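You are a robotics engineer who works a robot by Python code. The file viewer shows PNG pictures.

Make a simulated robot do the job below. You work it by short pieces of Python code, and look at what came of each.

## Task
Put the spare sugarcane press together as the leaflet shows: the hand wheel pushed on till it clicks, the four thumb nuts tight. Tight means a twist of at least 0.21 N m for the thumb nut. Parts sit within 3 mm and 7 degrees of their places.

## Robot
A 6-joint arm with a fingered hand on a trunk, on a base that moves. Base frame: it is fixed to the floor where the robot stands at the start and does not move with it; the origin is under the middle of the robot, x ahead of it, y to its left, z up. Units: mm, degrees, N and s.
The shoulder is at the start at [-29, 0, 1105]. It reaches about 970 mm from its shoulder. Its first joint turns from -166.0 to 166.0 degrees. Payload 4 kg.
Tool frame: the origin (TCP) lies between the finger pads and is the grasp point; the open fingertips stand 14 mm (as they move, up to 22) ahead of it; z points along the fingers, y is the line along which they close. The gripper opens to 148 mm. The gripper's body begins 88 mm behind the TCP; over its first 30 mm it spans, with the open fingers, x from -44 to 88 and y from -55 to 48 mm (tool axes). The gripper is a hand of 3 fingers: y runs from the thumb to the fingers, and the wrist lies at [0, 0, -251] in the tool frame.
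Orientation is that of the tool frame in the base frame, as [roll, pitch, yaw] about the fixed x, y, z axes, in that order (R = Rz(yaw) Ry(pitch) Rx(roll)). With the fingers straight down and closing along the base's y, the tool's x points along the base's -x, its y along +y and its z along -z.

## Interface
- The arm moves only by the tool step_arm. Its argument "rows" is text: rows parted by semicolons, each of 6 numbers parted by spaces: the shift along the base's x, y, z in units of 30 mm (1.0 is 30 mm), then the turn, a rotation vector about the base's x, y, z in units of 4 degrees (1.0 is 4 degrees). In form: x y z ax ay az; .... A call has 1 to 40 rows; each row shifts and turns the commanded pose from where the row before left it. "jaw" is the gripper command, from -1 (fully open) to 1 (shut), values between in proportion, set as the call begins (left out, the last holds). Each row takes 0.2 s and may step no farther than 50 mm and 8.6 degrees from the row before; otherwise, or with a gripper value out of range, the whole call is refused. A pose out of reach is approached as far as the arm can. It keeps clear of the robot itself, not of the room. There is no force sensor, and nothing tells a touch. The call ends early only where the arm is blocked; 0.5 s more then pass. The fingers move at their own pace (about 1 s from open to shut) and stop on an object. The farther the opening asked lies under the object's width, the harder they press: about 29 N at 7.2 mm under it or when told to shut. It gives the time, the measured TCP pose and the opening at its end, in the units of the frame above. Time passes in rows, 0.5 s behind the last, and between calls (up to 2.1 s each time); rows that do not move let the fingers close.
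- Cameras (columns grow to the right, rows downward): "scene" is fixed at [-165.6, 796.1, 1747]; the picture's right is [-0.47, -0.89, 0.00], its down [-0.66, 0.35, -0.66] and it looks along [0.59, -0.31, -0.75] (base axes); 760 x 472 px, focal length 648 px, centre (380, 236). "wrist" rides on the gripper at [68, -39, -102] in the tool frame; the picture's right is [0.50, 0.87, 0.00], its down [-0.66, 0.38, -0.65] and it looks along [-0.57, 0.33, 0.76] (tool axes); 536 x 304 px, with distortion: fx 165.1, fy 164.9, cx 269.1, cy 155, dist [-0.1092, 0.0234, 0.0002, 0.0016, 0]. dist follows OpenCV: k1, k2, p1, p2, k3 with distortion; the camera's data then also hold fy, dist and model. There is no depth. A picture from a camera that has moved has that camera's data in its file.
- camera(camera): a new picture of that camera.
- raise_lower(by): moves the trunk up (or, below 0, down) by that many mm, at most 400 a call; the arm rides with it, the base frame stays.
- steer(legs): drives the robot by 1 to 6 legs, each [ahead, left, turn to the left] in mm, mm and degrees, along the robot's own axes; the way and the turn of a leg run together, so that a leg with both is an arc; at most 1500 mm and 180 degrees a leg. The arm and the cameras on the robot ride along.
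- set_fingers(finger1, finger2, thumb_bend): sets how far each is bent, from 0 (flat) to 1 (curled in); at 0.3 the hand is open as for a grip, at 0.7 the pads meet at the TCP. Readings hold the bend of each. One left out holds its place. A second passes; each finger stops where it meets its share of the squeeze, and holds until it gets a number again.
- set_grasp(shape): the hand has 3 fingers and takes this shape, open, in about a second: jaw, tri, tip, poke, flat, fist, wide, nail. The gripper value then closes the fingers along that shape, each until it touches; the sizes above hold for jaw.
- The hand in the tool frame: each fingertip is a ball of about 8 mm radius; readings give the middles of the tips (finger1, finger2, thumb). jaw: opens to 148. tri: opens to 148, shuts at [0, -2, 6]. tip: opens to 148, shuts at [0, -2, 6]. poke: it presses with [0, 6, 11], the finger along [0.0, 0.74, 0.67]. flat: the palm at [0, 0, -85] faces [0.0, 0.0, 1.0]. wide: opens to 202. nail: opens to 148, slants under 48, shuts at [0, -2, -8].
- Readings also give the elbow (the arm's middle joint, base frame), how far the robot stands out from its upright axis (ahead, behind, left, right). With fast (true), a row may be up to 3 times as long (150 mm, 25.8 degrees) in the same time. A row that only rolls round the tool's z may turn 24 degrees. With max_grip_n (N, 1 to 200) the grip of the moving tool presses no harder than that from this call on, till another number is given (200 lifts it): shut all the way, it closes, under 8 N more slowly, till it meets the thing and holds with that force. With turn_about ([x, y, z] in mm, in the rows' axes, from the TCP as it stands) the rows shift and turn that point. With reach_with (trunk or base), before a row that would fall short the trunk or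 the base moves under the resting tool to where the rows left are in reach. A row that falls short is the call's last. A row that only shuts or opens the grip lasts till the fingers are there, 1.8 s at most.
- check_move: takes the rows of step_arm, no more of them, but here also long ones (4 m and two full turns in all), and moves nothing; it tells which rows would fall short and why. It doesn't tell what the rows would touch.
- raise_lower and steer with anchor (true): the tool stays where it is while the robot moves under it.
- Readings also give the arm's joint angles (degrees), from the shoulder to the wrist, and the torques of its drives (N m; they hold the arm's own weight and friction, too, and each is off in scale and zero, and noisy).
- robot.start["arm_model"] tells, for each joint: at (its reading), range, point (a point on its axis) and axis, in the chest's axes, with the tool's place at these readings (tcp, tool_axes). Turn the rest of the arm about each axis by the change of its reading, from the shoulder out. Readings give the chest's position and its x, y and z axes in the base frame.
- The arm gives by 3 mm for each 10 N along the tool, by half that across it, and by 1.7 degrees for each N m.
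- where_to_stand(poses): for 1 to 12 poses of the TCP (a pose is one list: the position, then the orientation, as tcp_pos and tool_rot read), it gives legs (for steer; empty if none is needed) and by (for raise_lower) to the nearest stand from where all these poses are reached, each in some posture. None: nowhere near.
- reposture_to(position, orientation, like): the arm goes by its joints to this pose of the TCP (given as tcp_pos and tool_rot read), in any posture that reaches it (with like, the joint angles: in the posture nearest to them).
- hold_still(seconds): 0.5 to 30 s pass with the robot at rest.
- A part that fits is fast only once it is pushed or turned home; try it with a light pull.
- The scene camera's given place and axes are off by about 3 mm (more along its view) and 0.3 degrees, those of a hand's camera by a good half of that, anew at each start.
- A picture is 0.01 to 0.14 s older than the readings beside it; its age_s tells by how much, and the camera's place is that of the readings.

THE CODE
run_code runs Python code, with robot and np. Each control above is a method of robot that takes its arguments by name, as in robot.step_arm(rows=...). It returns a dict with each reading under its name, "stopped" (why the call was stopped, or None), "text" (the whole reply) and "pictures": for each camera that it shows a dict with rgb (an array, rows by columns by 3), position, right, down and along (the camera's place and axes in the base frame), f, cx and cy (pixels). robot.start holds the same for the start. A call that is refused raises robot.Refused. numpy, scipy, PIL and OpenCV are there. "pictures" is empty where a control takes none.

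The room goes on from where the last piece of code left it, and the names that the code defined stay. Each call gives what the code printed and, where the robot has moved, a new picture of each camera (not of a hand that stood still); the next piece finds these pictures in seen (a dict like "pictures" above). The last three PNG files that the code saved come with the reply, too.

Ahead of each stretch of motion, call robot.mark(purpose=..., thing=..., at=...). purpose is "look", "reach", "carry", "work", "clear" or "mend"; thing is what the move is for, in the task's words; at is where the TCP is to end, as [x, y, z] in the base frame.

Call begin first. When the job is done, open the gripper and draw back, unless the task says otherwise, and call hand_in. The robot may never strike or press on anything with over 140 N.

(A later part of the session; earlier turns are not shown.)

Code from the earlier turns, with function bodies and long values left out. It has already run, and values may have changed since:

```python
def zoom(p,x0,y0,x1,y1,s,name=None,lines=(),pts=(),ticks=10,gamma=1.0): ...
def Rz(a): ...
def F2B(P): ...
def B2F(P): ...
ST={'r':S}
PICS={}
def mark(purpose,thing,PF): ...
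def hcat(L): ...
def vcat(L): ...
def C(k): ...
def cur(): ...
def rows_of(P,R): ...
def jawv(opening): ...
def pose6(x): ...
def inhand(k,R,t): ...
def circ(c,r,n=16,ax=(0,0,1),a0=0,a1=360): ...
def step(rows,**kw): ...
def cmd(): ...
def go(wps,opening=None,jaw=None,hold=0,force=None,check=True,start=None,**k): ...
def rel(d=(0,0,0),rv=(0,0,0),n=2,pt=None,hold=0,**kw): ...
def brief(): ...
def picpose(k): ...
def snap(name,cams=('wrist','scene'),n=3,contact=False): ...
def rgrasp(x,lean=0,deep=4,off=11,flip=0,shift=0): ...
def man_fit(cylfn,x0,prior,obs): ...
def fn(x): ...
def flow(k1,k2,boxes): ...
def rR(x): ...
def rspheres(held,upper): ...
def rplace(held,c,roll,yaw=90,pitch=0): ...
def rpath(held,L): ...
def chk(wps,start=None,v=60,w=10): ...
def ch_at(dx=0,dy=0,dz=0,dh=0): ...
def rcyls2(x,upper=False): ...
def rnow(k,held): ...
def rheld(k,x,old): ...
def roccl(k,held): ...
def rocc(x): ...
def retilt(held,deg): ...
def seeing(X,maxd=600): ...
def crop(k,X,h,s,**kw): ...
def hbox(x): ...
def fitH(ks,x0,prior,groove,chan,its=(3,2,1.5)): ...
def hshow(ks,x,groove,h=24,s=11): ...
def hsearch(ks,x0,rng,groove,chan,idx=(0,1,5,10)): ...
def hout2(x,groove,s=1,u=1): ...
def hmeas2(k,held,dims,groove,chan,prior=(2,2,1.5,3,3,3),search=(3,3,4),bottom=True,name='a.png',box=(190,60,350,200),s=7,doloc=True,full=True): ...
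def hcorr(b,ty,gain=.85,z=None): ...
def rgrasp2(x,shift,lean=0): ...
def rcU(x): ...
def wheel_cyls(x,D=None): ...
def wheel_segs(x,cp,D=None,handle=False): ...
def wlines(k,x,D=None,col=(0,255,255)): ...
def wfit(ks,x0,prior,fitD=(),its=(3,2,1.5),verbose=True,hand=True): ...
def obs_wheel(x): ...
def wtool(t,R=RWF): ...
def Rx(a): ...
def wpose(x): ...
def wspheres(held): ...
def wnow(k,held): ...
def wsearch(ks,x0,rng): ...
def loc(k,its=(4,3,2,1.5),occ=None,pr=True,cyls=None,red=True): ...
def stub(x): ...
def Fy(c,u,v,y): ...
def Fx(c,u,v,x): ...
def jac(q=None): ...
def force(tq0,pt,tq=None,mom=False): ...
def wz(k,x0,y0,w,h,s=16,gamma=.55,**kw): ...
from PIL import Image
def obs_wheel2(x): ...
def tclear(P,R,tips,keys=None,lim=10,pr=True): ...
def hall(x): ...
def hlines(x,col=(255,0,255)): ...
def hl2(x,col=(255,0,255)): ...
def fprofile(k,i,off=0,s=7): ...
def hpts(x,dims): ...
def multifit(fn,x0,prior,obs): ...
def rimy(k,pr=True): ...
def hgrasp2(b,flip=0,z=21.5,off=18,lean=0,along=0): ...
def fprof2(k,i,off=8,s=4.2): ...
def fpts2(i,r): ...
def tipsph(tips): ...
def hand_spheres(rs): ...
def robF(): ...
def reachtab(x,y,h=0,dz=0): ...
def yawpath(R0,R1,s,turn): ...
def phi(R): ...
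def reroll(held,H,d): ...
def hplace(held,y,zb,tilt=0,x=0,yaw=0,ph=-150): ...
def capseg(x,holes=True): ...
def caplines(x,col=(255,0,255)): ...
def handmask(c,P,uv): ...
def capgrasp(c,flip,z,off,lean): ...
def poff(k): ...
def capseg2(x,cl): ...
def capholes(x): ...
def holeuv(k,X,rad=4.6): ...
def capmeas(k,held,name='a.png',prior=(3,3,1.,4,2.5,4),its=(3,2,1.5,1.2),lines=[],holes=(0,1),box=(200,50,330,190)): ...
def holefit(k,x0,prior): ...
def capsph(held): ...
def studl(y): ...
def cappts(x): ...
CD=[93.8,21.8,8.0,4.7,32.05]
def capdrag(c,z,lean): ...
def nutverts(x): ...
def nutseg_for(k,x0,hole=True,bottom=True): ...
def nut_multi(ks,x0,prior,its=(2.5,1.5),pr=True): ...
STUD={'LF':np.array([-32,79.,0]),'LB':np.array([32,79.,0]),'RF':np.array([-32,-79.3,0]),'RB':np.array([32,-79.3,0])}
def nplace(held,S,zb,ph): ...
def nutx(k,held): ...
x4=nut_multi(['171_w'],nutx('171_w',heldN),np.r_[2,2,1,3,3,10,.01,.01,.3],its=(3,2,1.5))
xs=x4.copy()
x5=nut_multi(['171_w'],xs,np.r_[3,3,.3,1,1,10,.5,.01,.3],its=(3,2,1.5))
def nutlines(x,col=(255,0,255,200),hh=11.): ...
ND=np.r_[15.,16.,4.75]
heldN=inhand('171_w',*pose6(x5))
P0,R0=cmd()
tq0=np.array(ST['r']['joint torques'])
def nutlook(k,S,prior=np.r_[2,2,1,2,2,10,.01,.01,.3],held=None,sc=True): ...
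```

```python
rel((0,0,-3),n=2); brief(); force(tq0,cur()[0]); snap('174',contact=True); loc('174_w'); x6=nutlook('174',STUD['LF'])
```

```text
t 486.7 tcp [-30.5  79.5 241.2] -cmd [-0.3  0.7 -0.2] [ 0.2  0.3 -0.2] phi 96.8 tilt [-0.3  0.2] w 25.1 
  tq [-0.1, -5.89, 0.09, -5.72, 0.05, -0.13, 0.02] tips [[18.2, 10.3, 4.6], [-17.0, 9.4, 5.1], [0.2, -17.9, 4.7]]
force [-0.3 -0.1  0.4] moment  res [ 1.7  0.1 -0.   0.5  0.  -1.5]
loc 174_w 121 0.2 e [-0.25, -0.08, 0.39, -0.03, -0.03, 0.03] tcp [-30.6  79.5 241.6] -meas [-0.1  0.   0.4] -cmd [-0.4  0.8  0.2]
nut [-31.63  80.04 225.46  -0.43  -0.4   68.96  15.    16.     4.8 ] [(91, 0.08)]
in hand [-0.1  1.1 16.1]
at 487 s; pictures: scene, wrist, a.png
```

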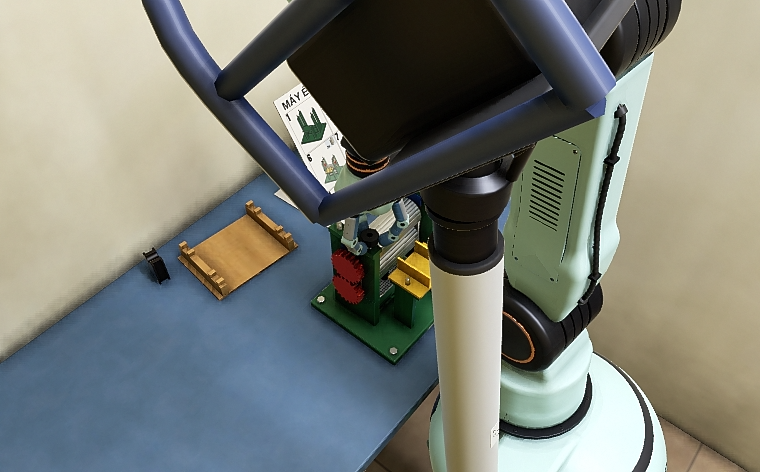

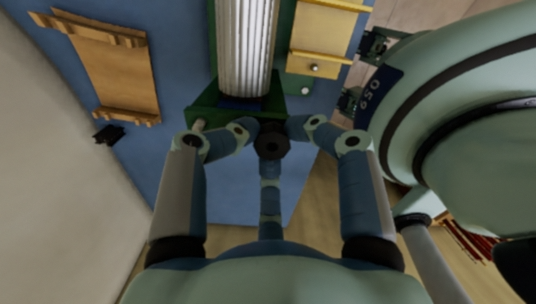

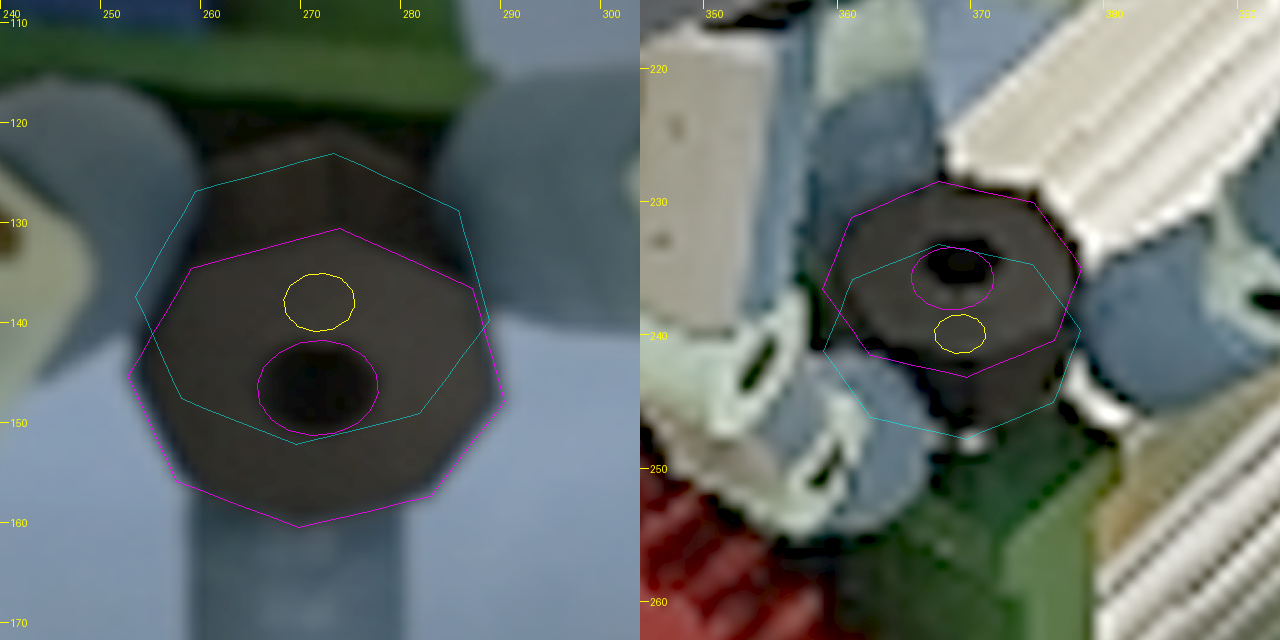

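```python
import io,contextlib
def fq(tq0,pt=None,mom=False):
    with contextlib.redirect_stdout(io.StringIO()): return force(tq0,cur()[0] if pt is None else pt,mom=mom)
for i in range(5):
    rel((0,-.3 if i==0 else 0,-3),n=1); f=fq(tq0); print(cmd()[0],cur()[0],f[:3].round(1),ST['r']['joint torques'][6],ST['r']['fingertips'])
    if f[2]>3.5: break
snap('175',contact=True); loc('175_w'); x6=nutlook('175',STUD['LF'])
```

```text
[-30.2  78.4 238.4] [-31.5  79.2 239.3] [-0.1 -0.2 -0.6] 0.04 [[18.2, 10.3, 4.6], [-17.0, 9.4, 5.1], [0.2, -17.9, 4.7]]
[-30.2  78.4 235.4] [-30.8  79.3 235.7] [-0.9  2.1  0.4] 0.01 [[18.5, 11.3, 4.2], [-17.0, 10.1, 4.9], [0.2, -17.9, 4.7]]
[-30.2  78.4 232.4] [-30.8  80.8 235.2] [-2.   2.3  8.6] 0.02 [[18.5, 11.3, 4.2], [-17.0, 10.1, 4.9], [0.2, -17.9, 4.7]]
loc 175_w 122 0.2 e [-0.05, -0.24, 0.22, -0.04, -0.03, 0.02] tcp [-30.5  79.6 234.8] -meas [ 0.3 -1.2 -0.5] -cmd [-0.2  1.1  2.4]
nut [-32.28  80.79 219.18  -0.51  -0.28  69.95  15.    16.     4.83] [(91, 0.07)]
in hand [-0.4  2.  15.6]
at 488 s; pictures: scene, wrist, a.png
```

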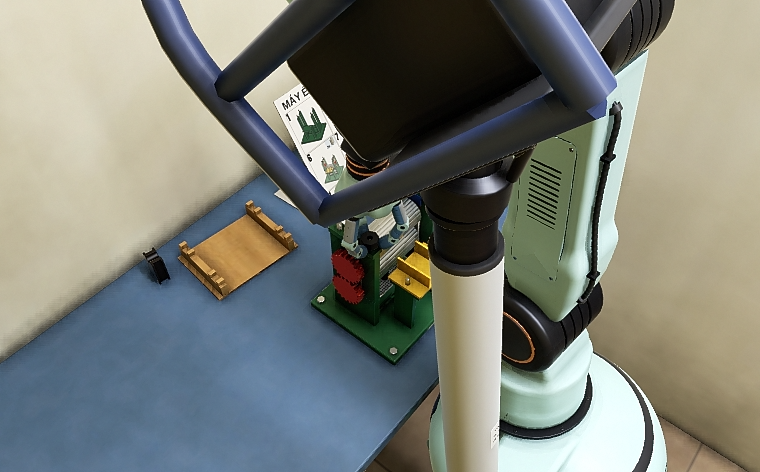

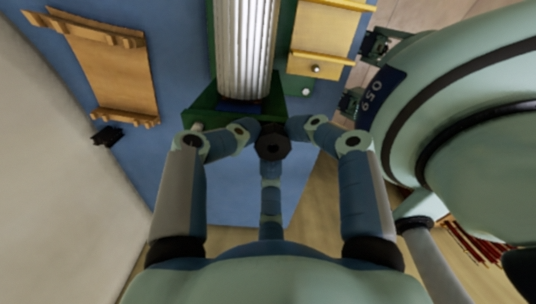

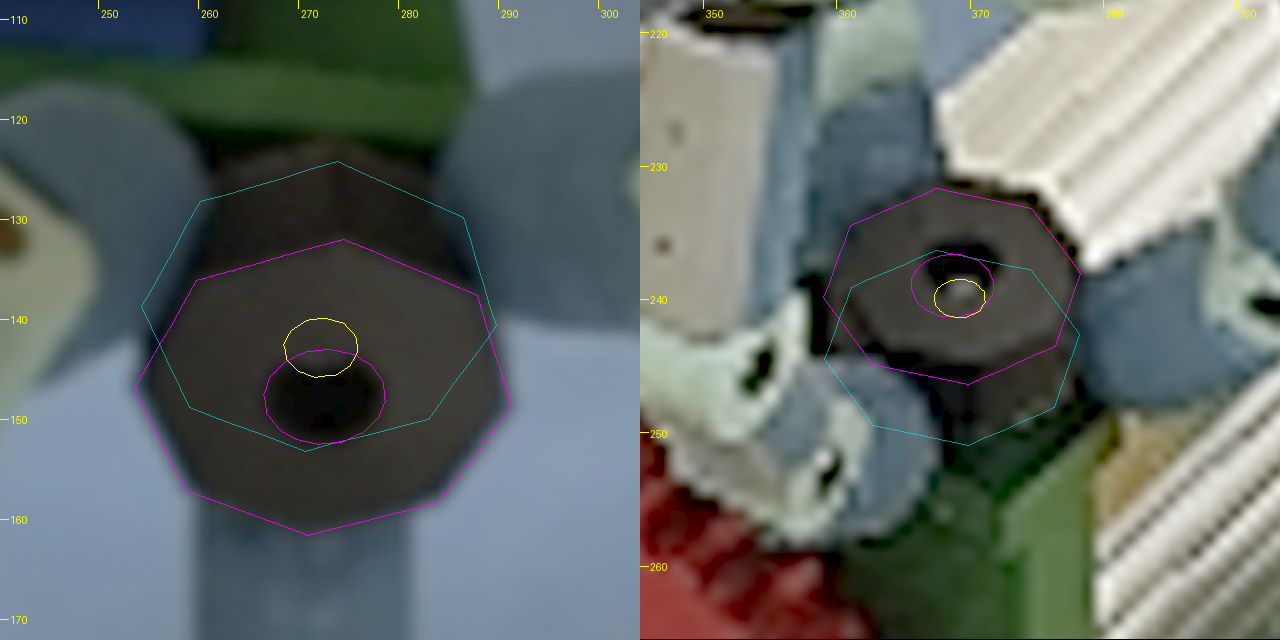

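```python
def twist(ang,ax,dz=0,per=16,hold=0,**kw):
    """turn by ang (deg, negative = clockwise from above) about the vertical through ax (commanded coordinates)"""
    n=int(np.ceil(abs(ang)/per)); return rel((0,0,dz),(0,0,ang),n=n,pt=np.r_[ax[:2],cmd()[0][2]],hold=hold,**kw)
def st(tq0):
    f=fq(tq0); r=ST['r']; P,R=cur(); print('t',r['t'],'phi %.0f'%phi(R),'j7',r['joint angles'][6],'tq7',r['joint torques'][6],'P',P,'-cmd',P-cmd()[0],'F',f[:3].round(1),'tips r',np.hypot(*np.array(r['fingertips'])[:,:2].T).round(1),'z',np.array(r['fingertips'])[:,2]); return f
AX=np.array([-31.7,78.9])
mark('work','thumb nut',cmd()[0]-[0,0,3])
rel((0,.4,.5),n=1)
twist(-90,AX); st(tq0); snap('176',contact=True); loc('176_w'); x6=nutlook('176',STUD['LF'])
```

```text
t 490.2 phi 7 j7 -74.5 tq7 0.01 P [-32.3  77.8 233.7] -cmd [-0.5  0.4  0.8] F [0.9 0.7 4.5] tips r [21.3 19.8 17.9] z [5.  4.9 4.7]
loc 176_w 229 0.4 e [1.9, 0.16, -0.97, -0.21, -0.08, 0.07] tcp [-32.1  80.3 234.7] -meas [0.2 2.4 1. ] -cmd [-0.3  2.8  1.8]
nut [-31.58  82.23 219.04  -0.68   0.26 -17.47  15.    16.     4.89] [(99, 0.13)]
in hand [ 0.3  2.  15.7]
at 490 s; pictures: scene, wrist, a.png
```

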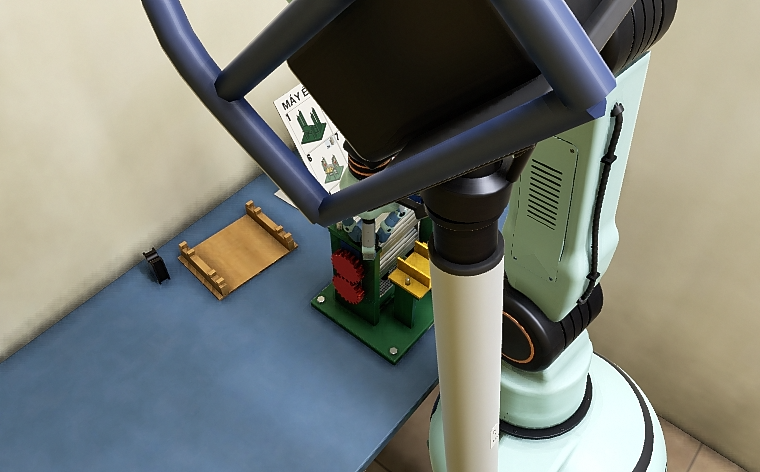

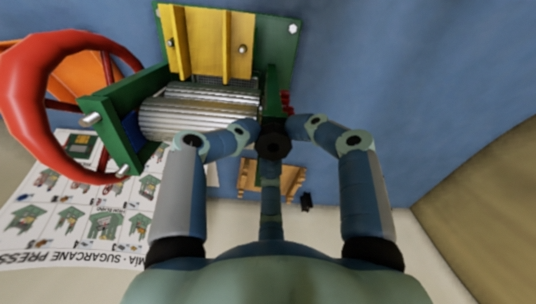

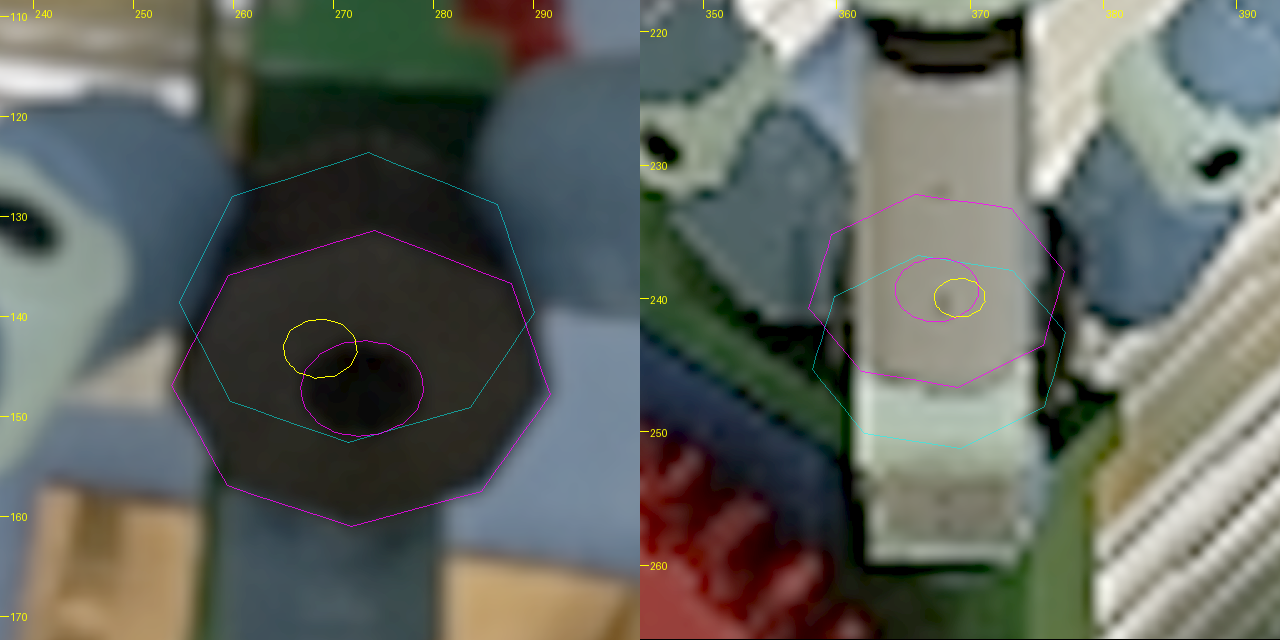

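```python
twist(-120,AX,dz=-.5,per=20); f=st(tq0); snap('177',contact=True)
if abs(ST['r']['joint torques'][6])<.15:
    twist(-120,AX,dz=-.5,per=20); st(tq0); snap('178',contact=True); loc('178_w'); x6=nutlook('178',STUD['LF'])
```

```text
t 492.0 phi -113 j7 47.1 tq7 0.07 P [-34.4  79.1 233.3] -cmd [-1.4 -0.6  0.9] F [-2.6 -2.4  5.1] tips r [21.5 18.7 17.9] z [5.3 5.5 4.7]
t 493.6 phi 127 j7 166.7 tq7 0.08 P [-30.6  82.3 233.2] -cmd [-0.1  2.7  1.3] F [-1.2  1.4  6. ] tips r [21.5 20.3 17.9] z [5.3 5.1 4.7]
loc 178_w 116 0.16 e [0.31, -0.04, 0.2, -0.0, -0.01, -0.07] tcp [-30.9  80.8 233.9] -meas [-0.4 -1.5  0.7] -cmd [-0.5  1.2  2. ]
nut [-33.4   80.88 218.69  -0.54  -0.72 102.79  15.    16.     4.77] [(99, 0.1)]
in hand [-0.4  2.4 15.2]
at 494 s; pictures: scene, wrist, a.png
```

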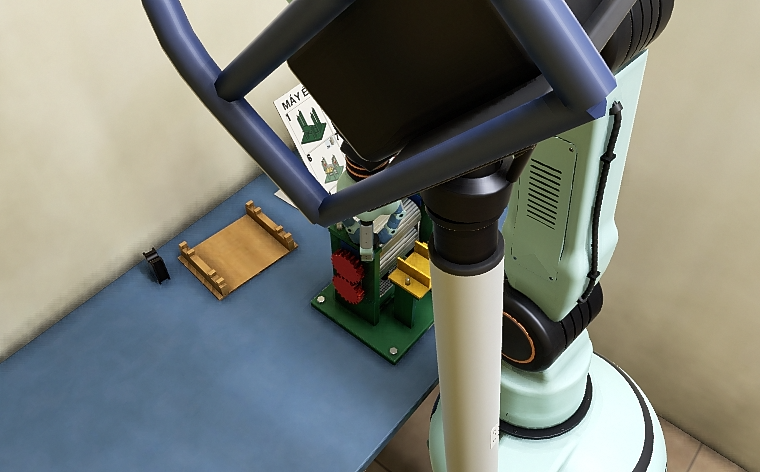

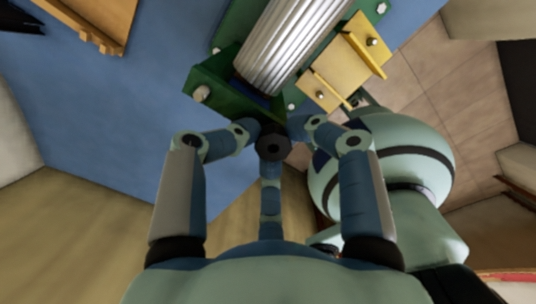

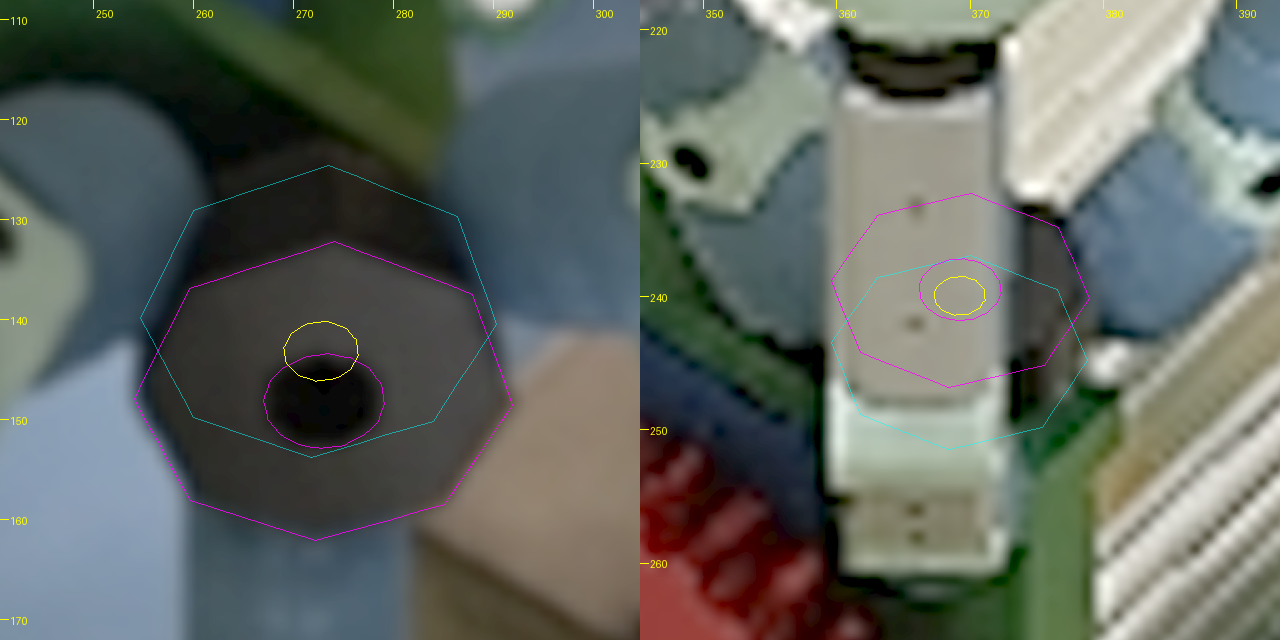

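```python
rel((-.3,.5,4.5),n=2); st(tq0); snap('179',contact=True); loc('179_w'); x6=nutlook('179',STUD['LF'])
```

```text
t 494.3 phi 127 j7 167.0 tq7 -0.02 P [-30.6  82.4 233.9] -cmd [ 0.1  2.4 -2.5] F [-0.7 -1.2 -3.3] tips r [22.1 20.3 17.9] z [4.9 5.1 4.7]
loc 179_w 114 0.18 e [0.59, 0.29, -0.09, -0.03, -0.03, -0.07] tcp [-30.7  81.4 234.8] -meas [-0.1 -1.   0.9] -cmd [ 0.   1.4 -1.6]
nut [-32.99  80.67 218.72  -0.63  -0.53 102.28  15.    16.     4.84] [(99, 0.12)]
in hand [ 0.4  2.3 16.1]
at 494 s; pictures: scene, wrist, a.png
```

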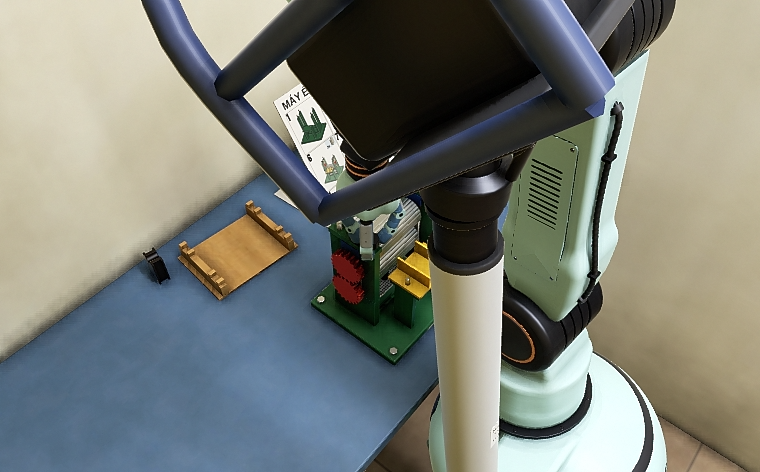

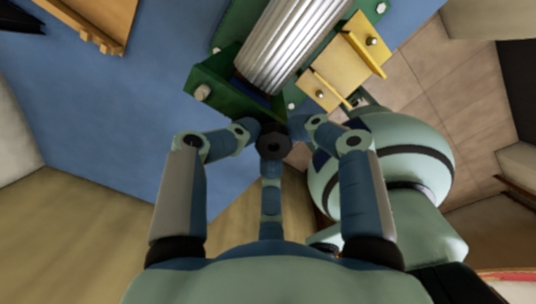

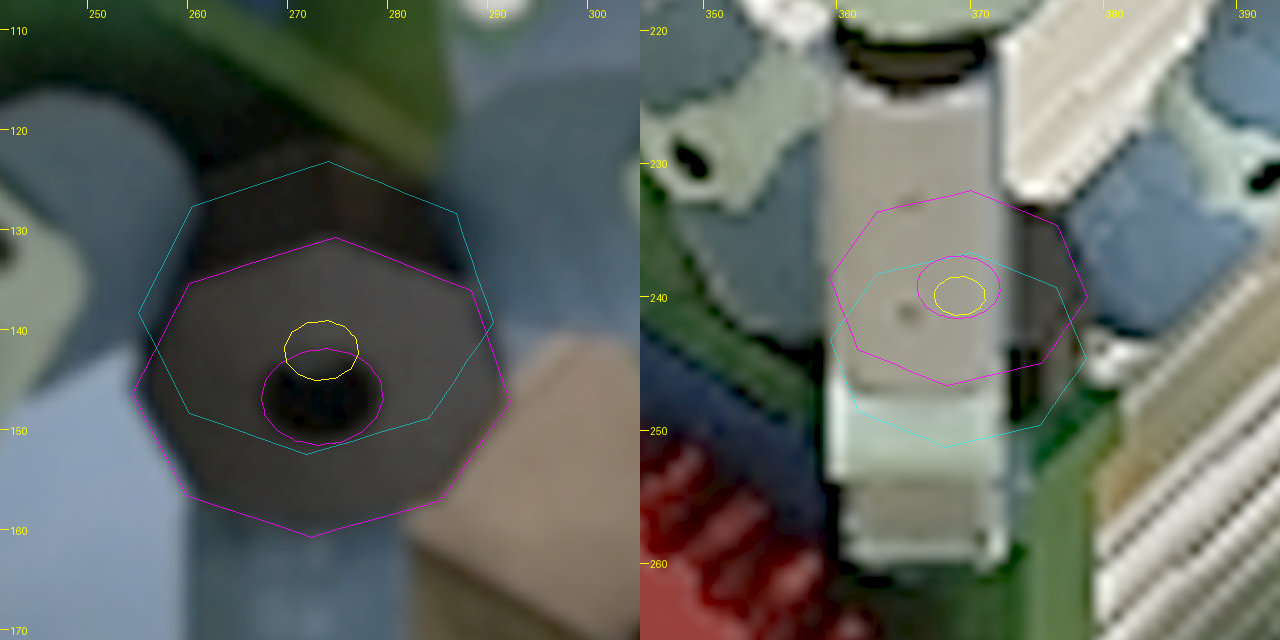

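```python
def rewind(ang,Pend,opening=42,up=0,per=23.5):
    P0,R0=cmd(); n=int(np.ceil(abs(ang)/per)); s=np.linspace(0,1,n+1); e=np.minimum(1,s*n/3.)
    P=P0+np.outer(e,np.array(Pend)-P0); P[:,2]+=up*np.minimum(1,np.minimum(s,1-s)*n/2.); R=[Rz(ang*k)@R0 for k in s]
    return step(['0 0 0 0 0 0']+rows_of(P,R),jaw=jawv(opening))
Pc=np.r_[-31.5,78.6,233.5]
rewind(330,Pc); brief(); tq0=np.array(ST['r']['joint torques']); snap('180'); loc('180_w')
def nutfree(k,S,x0,sc=True):
    best=None
    x=nut_multi([k+'_w'],x0,np.r_[2,2,1.5,.5,.5,15,.01,.01,.3],its=(4,3,2,1.5)); X=np.r_[S[:2],x[2]+8]
    ims=[crop(k+'_w',X,32,10,lines=nutlines(x)+studl(S[1]),gamma=.6)]
    if sc: ims.append(crop(k+'_s',X,24,640/48,lines=nutlines(x)+studl(S[1]),gamma=.55))
    hcat(ims).save('a.png'); return x
x7=nutfree('180',STUD['LF'],x6)
hcat([crop(k,(-32,79,228),16,20,gamma=.5) for k in('175_s','180_s')]).save('b.png')
```

```text
t 498.6 tcp [-32.   76.4 231.7] -cmd [-0.5 -2.2 -1.8] [-0.3  0.   0.2] phi 97.2 tilt [-0.  -0.3] w 43.9 
  tq [-2.27, -6.65, 0.12, -6.3, 1.03, -0.2, -0.17] tips [[25.0, 15.6, 5.3], [-25.1, 14.6, 6.0], [0.1, -30.2, 5.9]]
loc 180_w 124 0.15 e [1.52, 0.05, -0.17, -0.09, -0.19, 0.01] tcp [-31.9  77.5 232.3] -meas [0.1 1.1 0.6] -cmd [-0.4 -1.1 -1.2]
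nut [-32.06  81.42 218.7   -0.59  -0.29 102.77  15.    16.     4.76] [(99, 0.12)]
at 499 s; pictures: scene, wrist, a.png, b.png
```

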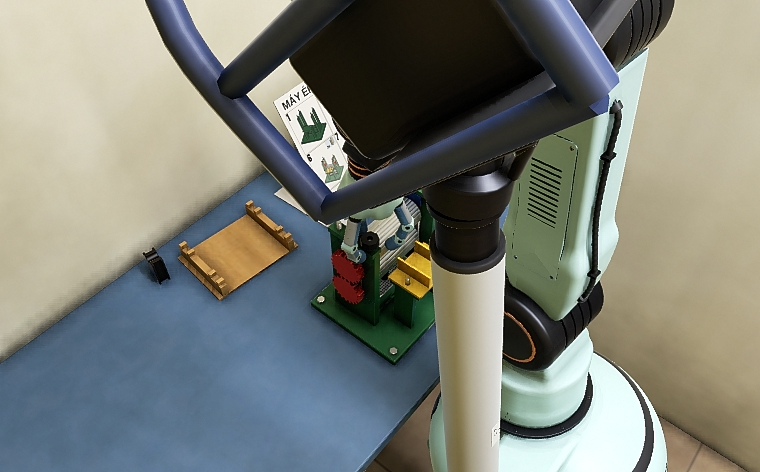

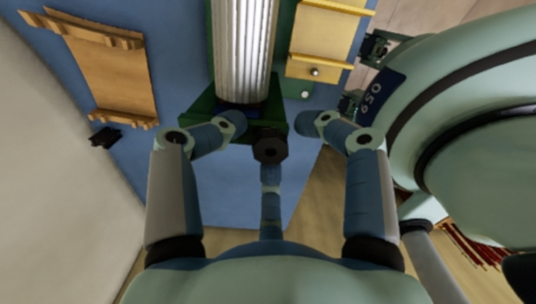

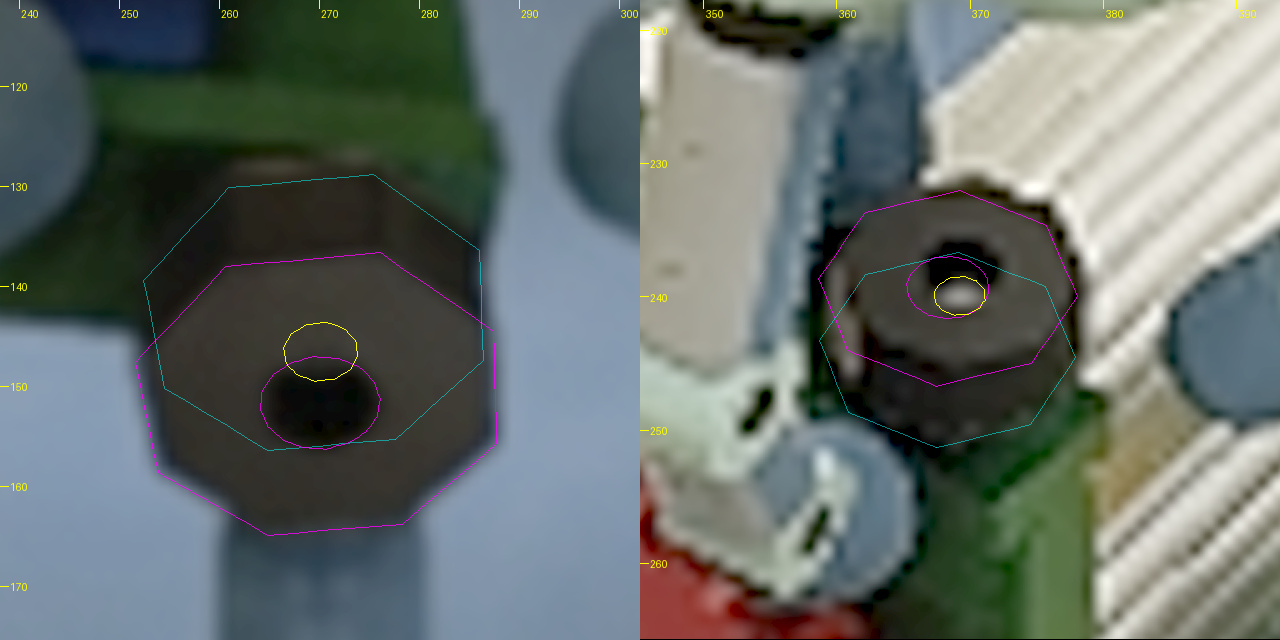

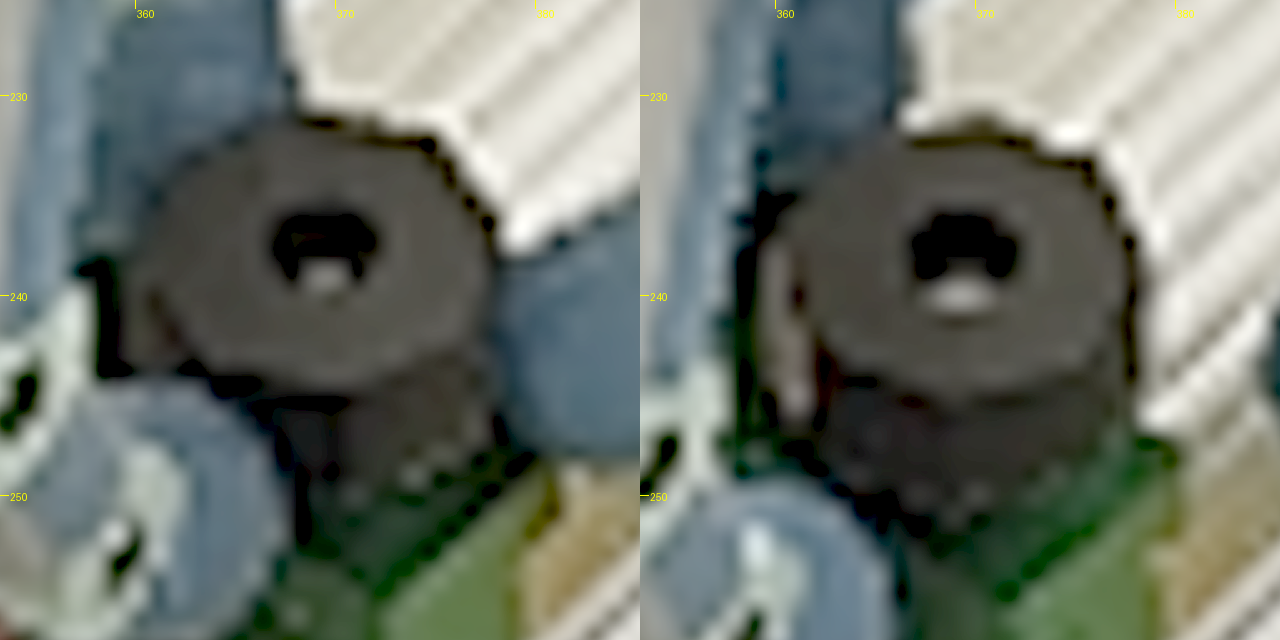

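```python
r=robot.camera(camera='wrist'); print(r['text'][:600])
```

```text
taken
at 499 s; pictures: none, as the robot has not moved
```

```python
rel((0,.8,.3),n=1,jaw=1,max_grip_n=12,hold=1); brief(); tqA=np.array([-0.81,-6.0,0.16,-5.67,-0.01,-0.06,0.03]); st(tqA)
```

```text
t 504.0 tcp [-30.4  74.1 232.6] -cmd [ 1.1 -5.3 -1.2] [-0.7 -0.4 -0.4] phi 96.6 tilt [ 0.4 -0.7] w 16.4 
  tq [-6.53, -5.37, 0.13, -3.46, 3.01, 1.1, -0.46] tips [[15.2, 7.1, 4.3], [-22.3, 12.1, 5.8], [-0.1, -18.7, 9.9]]
t 504.0 phi 97 j7 -161.6 tq7 -0.46 P [-30.4  74.1 232.6] -cmd [ 1.1 -5.3 -1.2] F [  3.  -19.1   0.2] tips r [16.8 25.4 18.7] z [4.3 5.8 9.9]
at 504 s; pictures: scene, wrist
```

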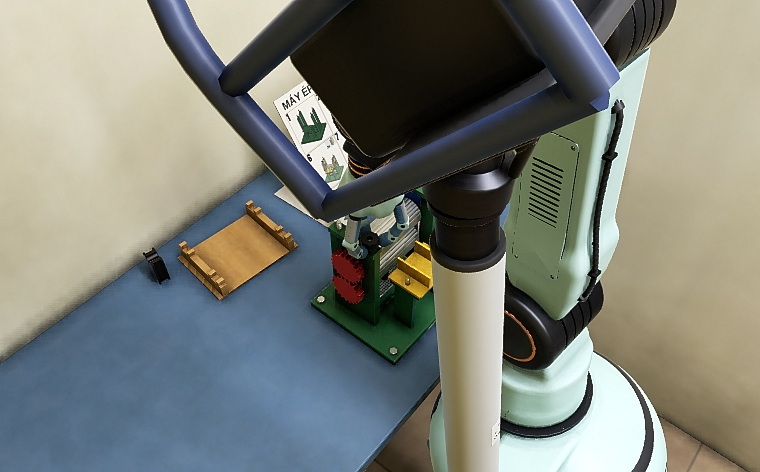

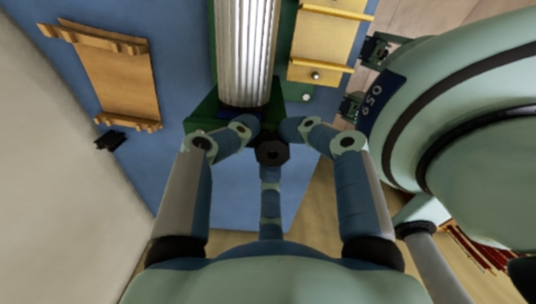

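```python
print(ST['r']['text'][:900]); snap('181',contact=True); loc('181_w')
hcat([crop(k,(-20,79,240),45,7,gamma=.6) for k in('180_s','181_s')]).save('a.png')
vcat([zoom(C(k),170,70,380,200,6,gamma=.6) for k in('180_w','181_w')]).save('b.png')
d=np.abs(PICS['181_s']['rgb'].astype(int)-PICS['175_s']['rgb'].astype(int)).max(2); Image.fromarray(np.clip(d*3,0,255).astype(np.uint8)).resize((1520,944)).save('c.png')
```

```text
t: 504.0
tcp_pos: [420.2, 496.1, 991.6]
tool_rot: [-179.4, -0.5, -91.0]
grip_width: 16.4
shape: tri
bend: [0.66, 0.61, 0.68]
fingertips: [[15.2, 7.1, 4.3], [-22.3, 12.1, 5.8], [-0.1, -18.7, 9.9]]
joint angles: [5.1, -9.6, 0.0, 140.3, -0.2, 40.3, -161.6]
joint torques: [-6.53, -5.37, 0.13, -3.46, 3.01, 1.1, -0.46]
elbow: [175.2, 427.0, 1481.0]
joints allow a turn about the tool's z of: [330.0, -10.0]
trunk travel left (down, up): [-256.0, 61.0]
robot x, y, heading: [170.9, 428.1, 22.1]
stands out: [314.0, 290.0, 329.0, 260.0]
chest position: [118.0, 401.5, 1108.7]
chest axes: [[0.9147, 0.3755, -0.1497], [-0.3795, 0.9252, 0.0019], [0.1392, 0.0551, 0.9887]]
loc 181_w 117 0.17 e [-0.35, 0.14, 0.13, -0.07, 0.01, 0.05] tcp [-30.1  73.8 233.3] -meas [ 0.2 -0.4  0.7] -cmd [ 1.4 -5.6 -0.5]
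at 506 s; pictures: a.png, b.png, c.png
```

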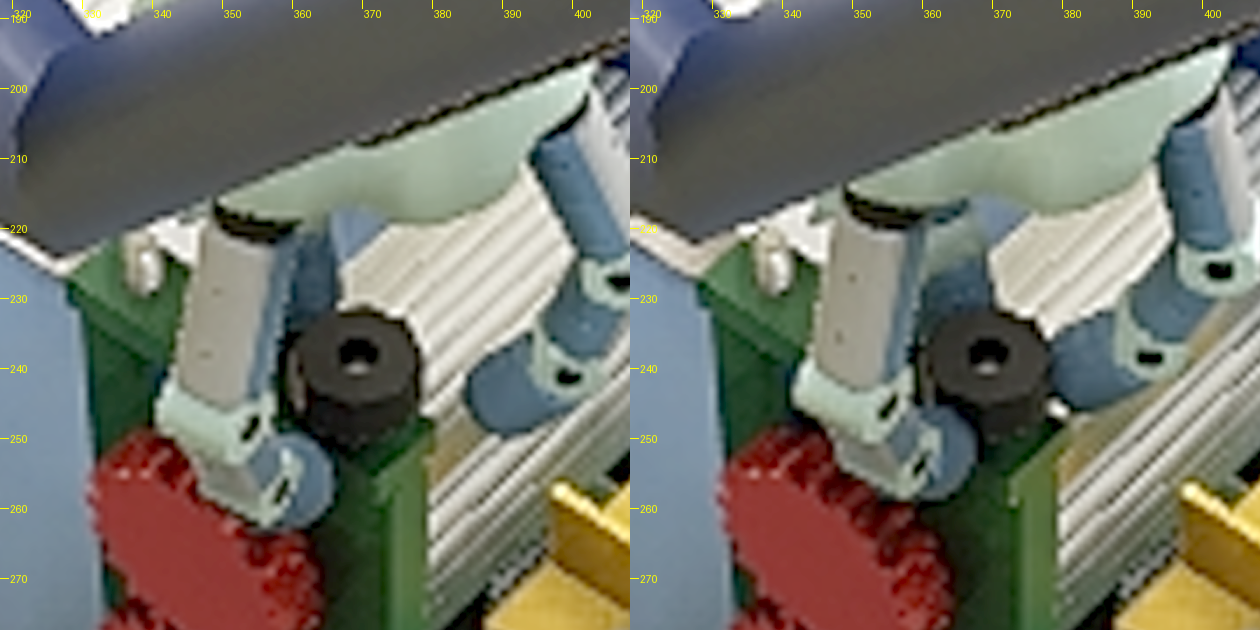

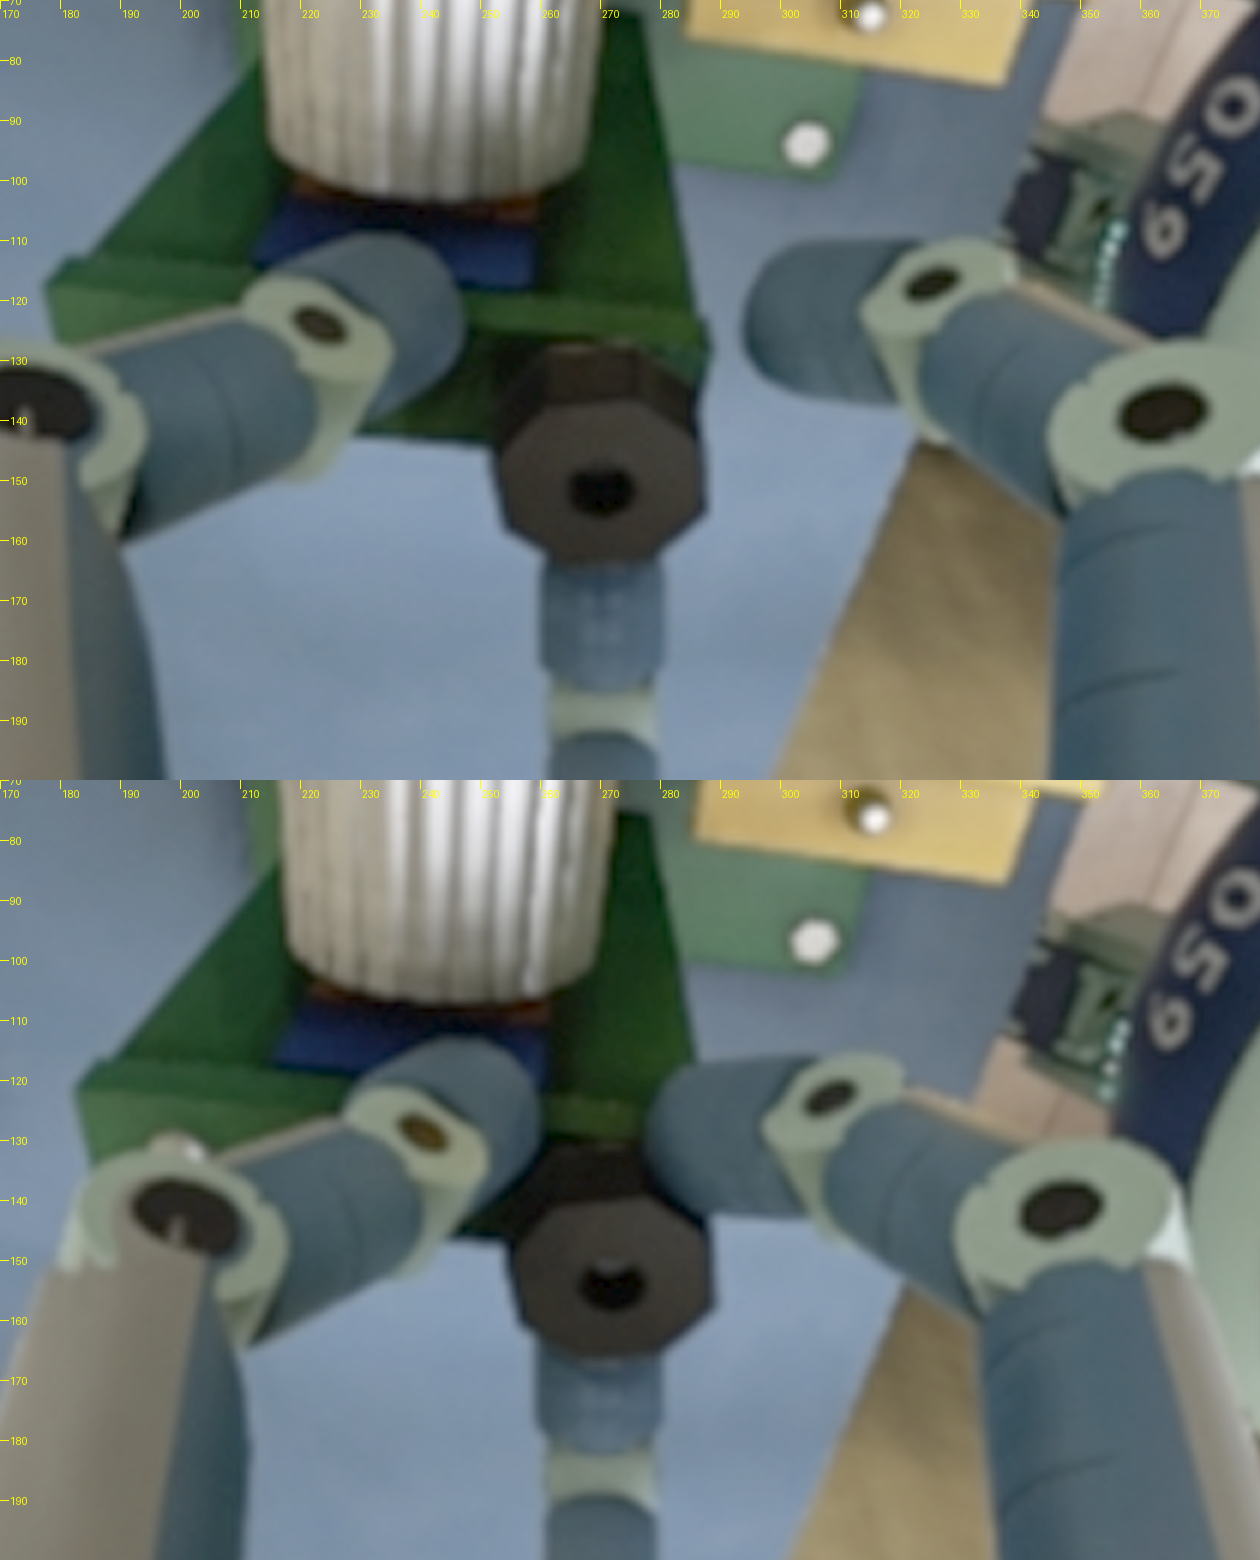

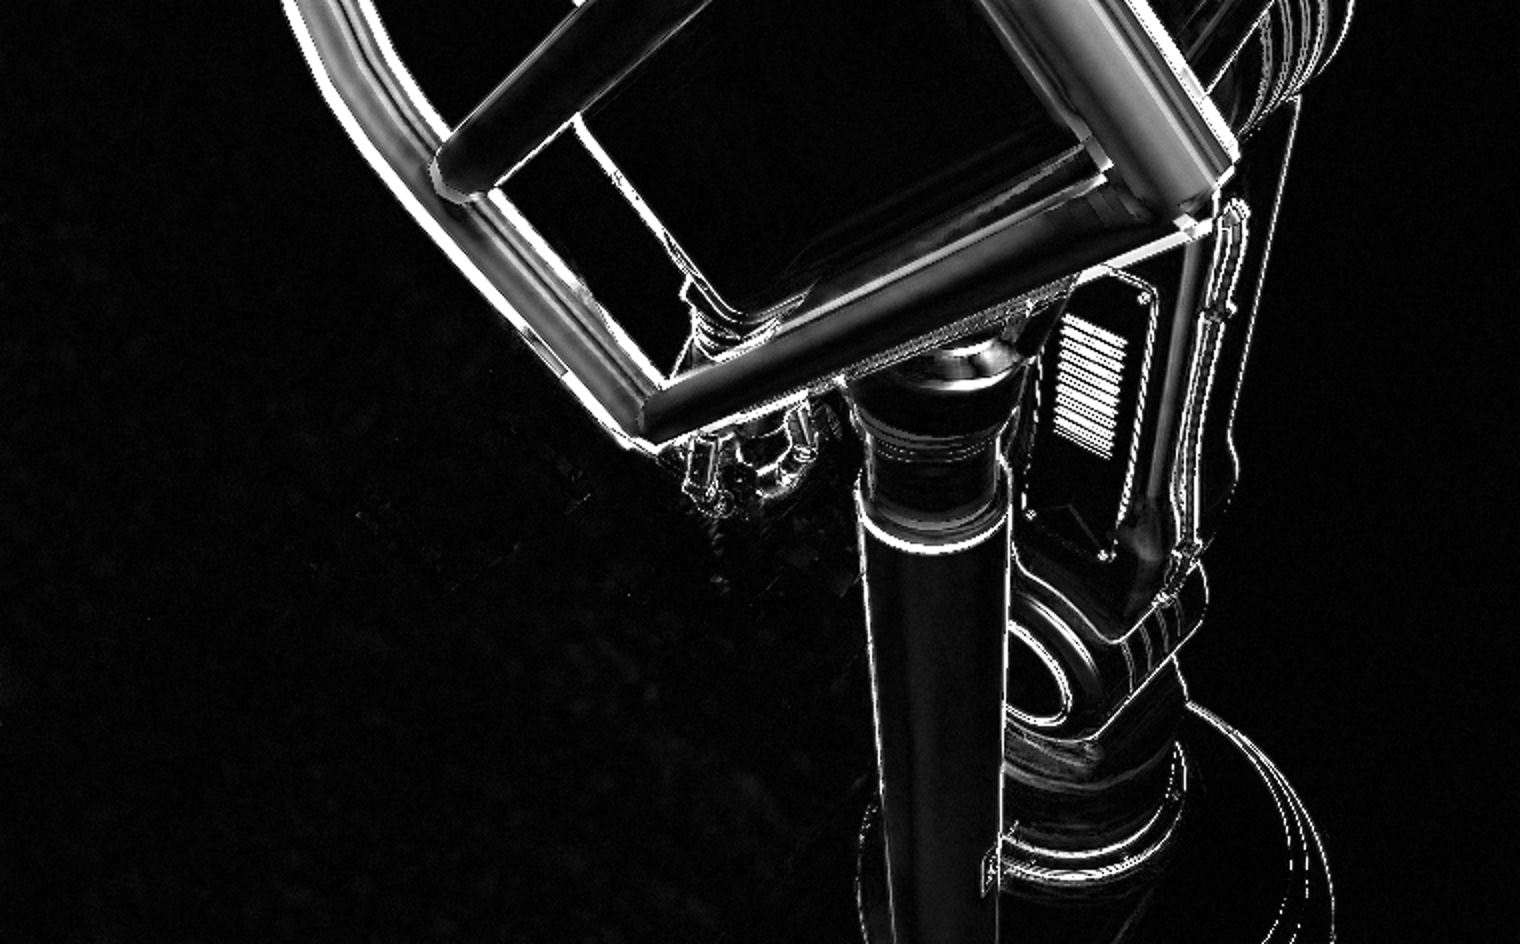

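```python
force(tqA,cur()[0],mom=True); force(tqA,cur()[0])
def tipw(k):
    P,R=picpose(k); return P+PICS[k]['tips']@R.T
for k in('175_w','176_w','177_w','178_w','179_w','180_w','181_w'): print(k,tipw(k).round(1).tolist())
def tl(k,kk): 
    c=B2F(C(kk)['position']); o=[]
    for t in tipw(k):
        d=t-c; d/=np.linalg.norm(d); a=np.cross(d,[0,0,1.]); a/=np.linalg.norm(a); b=np.cross(d,a); an=np.radians(np.arange(0,361,15)); o.append((F2B(t+8*(np.outer(np.cos(an),a)+np.outer(np.sin(an),b))),(255,255,0)))
    return o
xl=np.r_[0,79,205.4,0,0,0,CD]
vcat([zoom(C(k),170,80,340,190,7,gamma=.6,lines=tl(k,k)+caplines(xl)) for k in('180_w','181_w')]).save('b.png')
hcat([crop(k+'_s',(-20,79,225),32,10,gamma=.6,lines=tl(k+'_w',k+'_s')+caplines(xl)) for k in('180','181')]).save('a.png')
```

```text
force [  2.7 -19.8   0.3] moment [-0.3 -0.  -0.5] res [ 1.4  0.1 -0.1  0.5  0.  -0.4]
force [  3.  -19.1   0.2] moment  res [ -0.1   0.2  -0.2   0.1   0.1 -14.9]
175_w [[-48.2, 67.0, 230.6], [-33.1, 99.2, 229.9], [-14.1, 72.4, 230.0]]
176_w [[-45.4, 96.9, 229.8], [-12.5, 83.1, 229.9], [-39.1, 63.8, 230.0]]
177_w [[-12.2, 81.2, 228.8], [-41.8, 62.2, 228.6], [-44.2, 93.4, 229.3]]
178_w [[-39.6, 61.1, 228.6], [-43.2, 97.0, 228.8], [-13.1, 82.9, 229.2]]
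179_w [[-38.9, 60.9, 230.0], [-43.0, 97.6, 229.7], [-12.9, 83.5, 230.1]]
180_w [[-56.0, 60.5, 227.2], [-35.7, 106.3, 226.2], [-4.1, 65.8, 226.3]]
181_w [[-42.7, 62.6, 229.1], [-32.4, 99.0, 227.1], [-12.9, 66.3, 223.6]]
at 506 s; pictures: b.png, a.png
```

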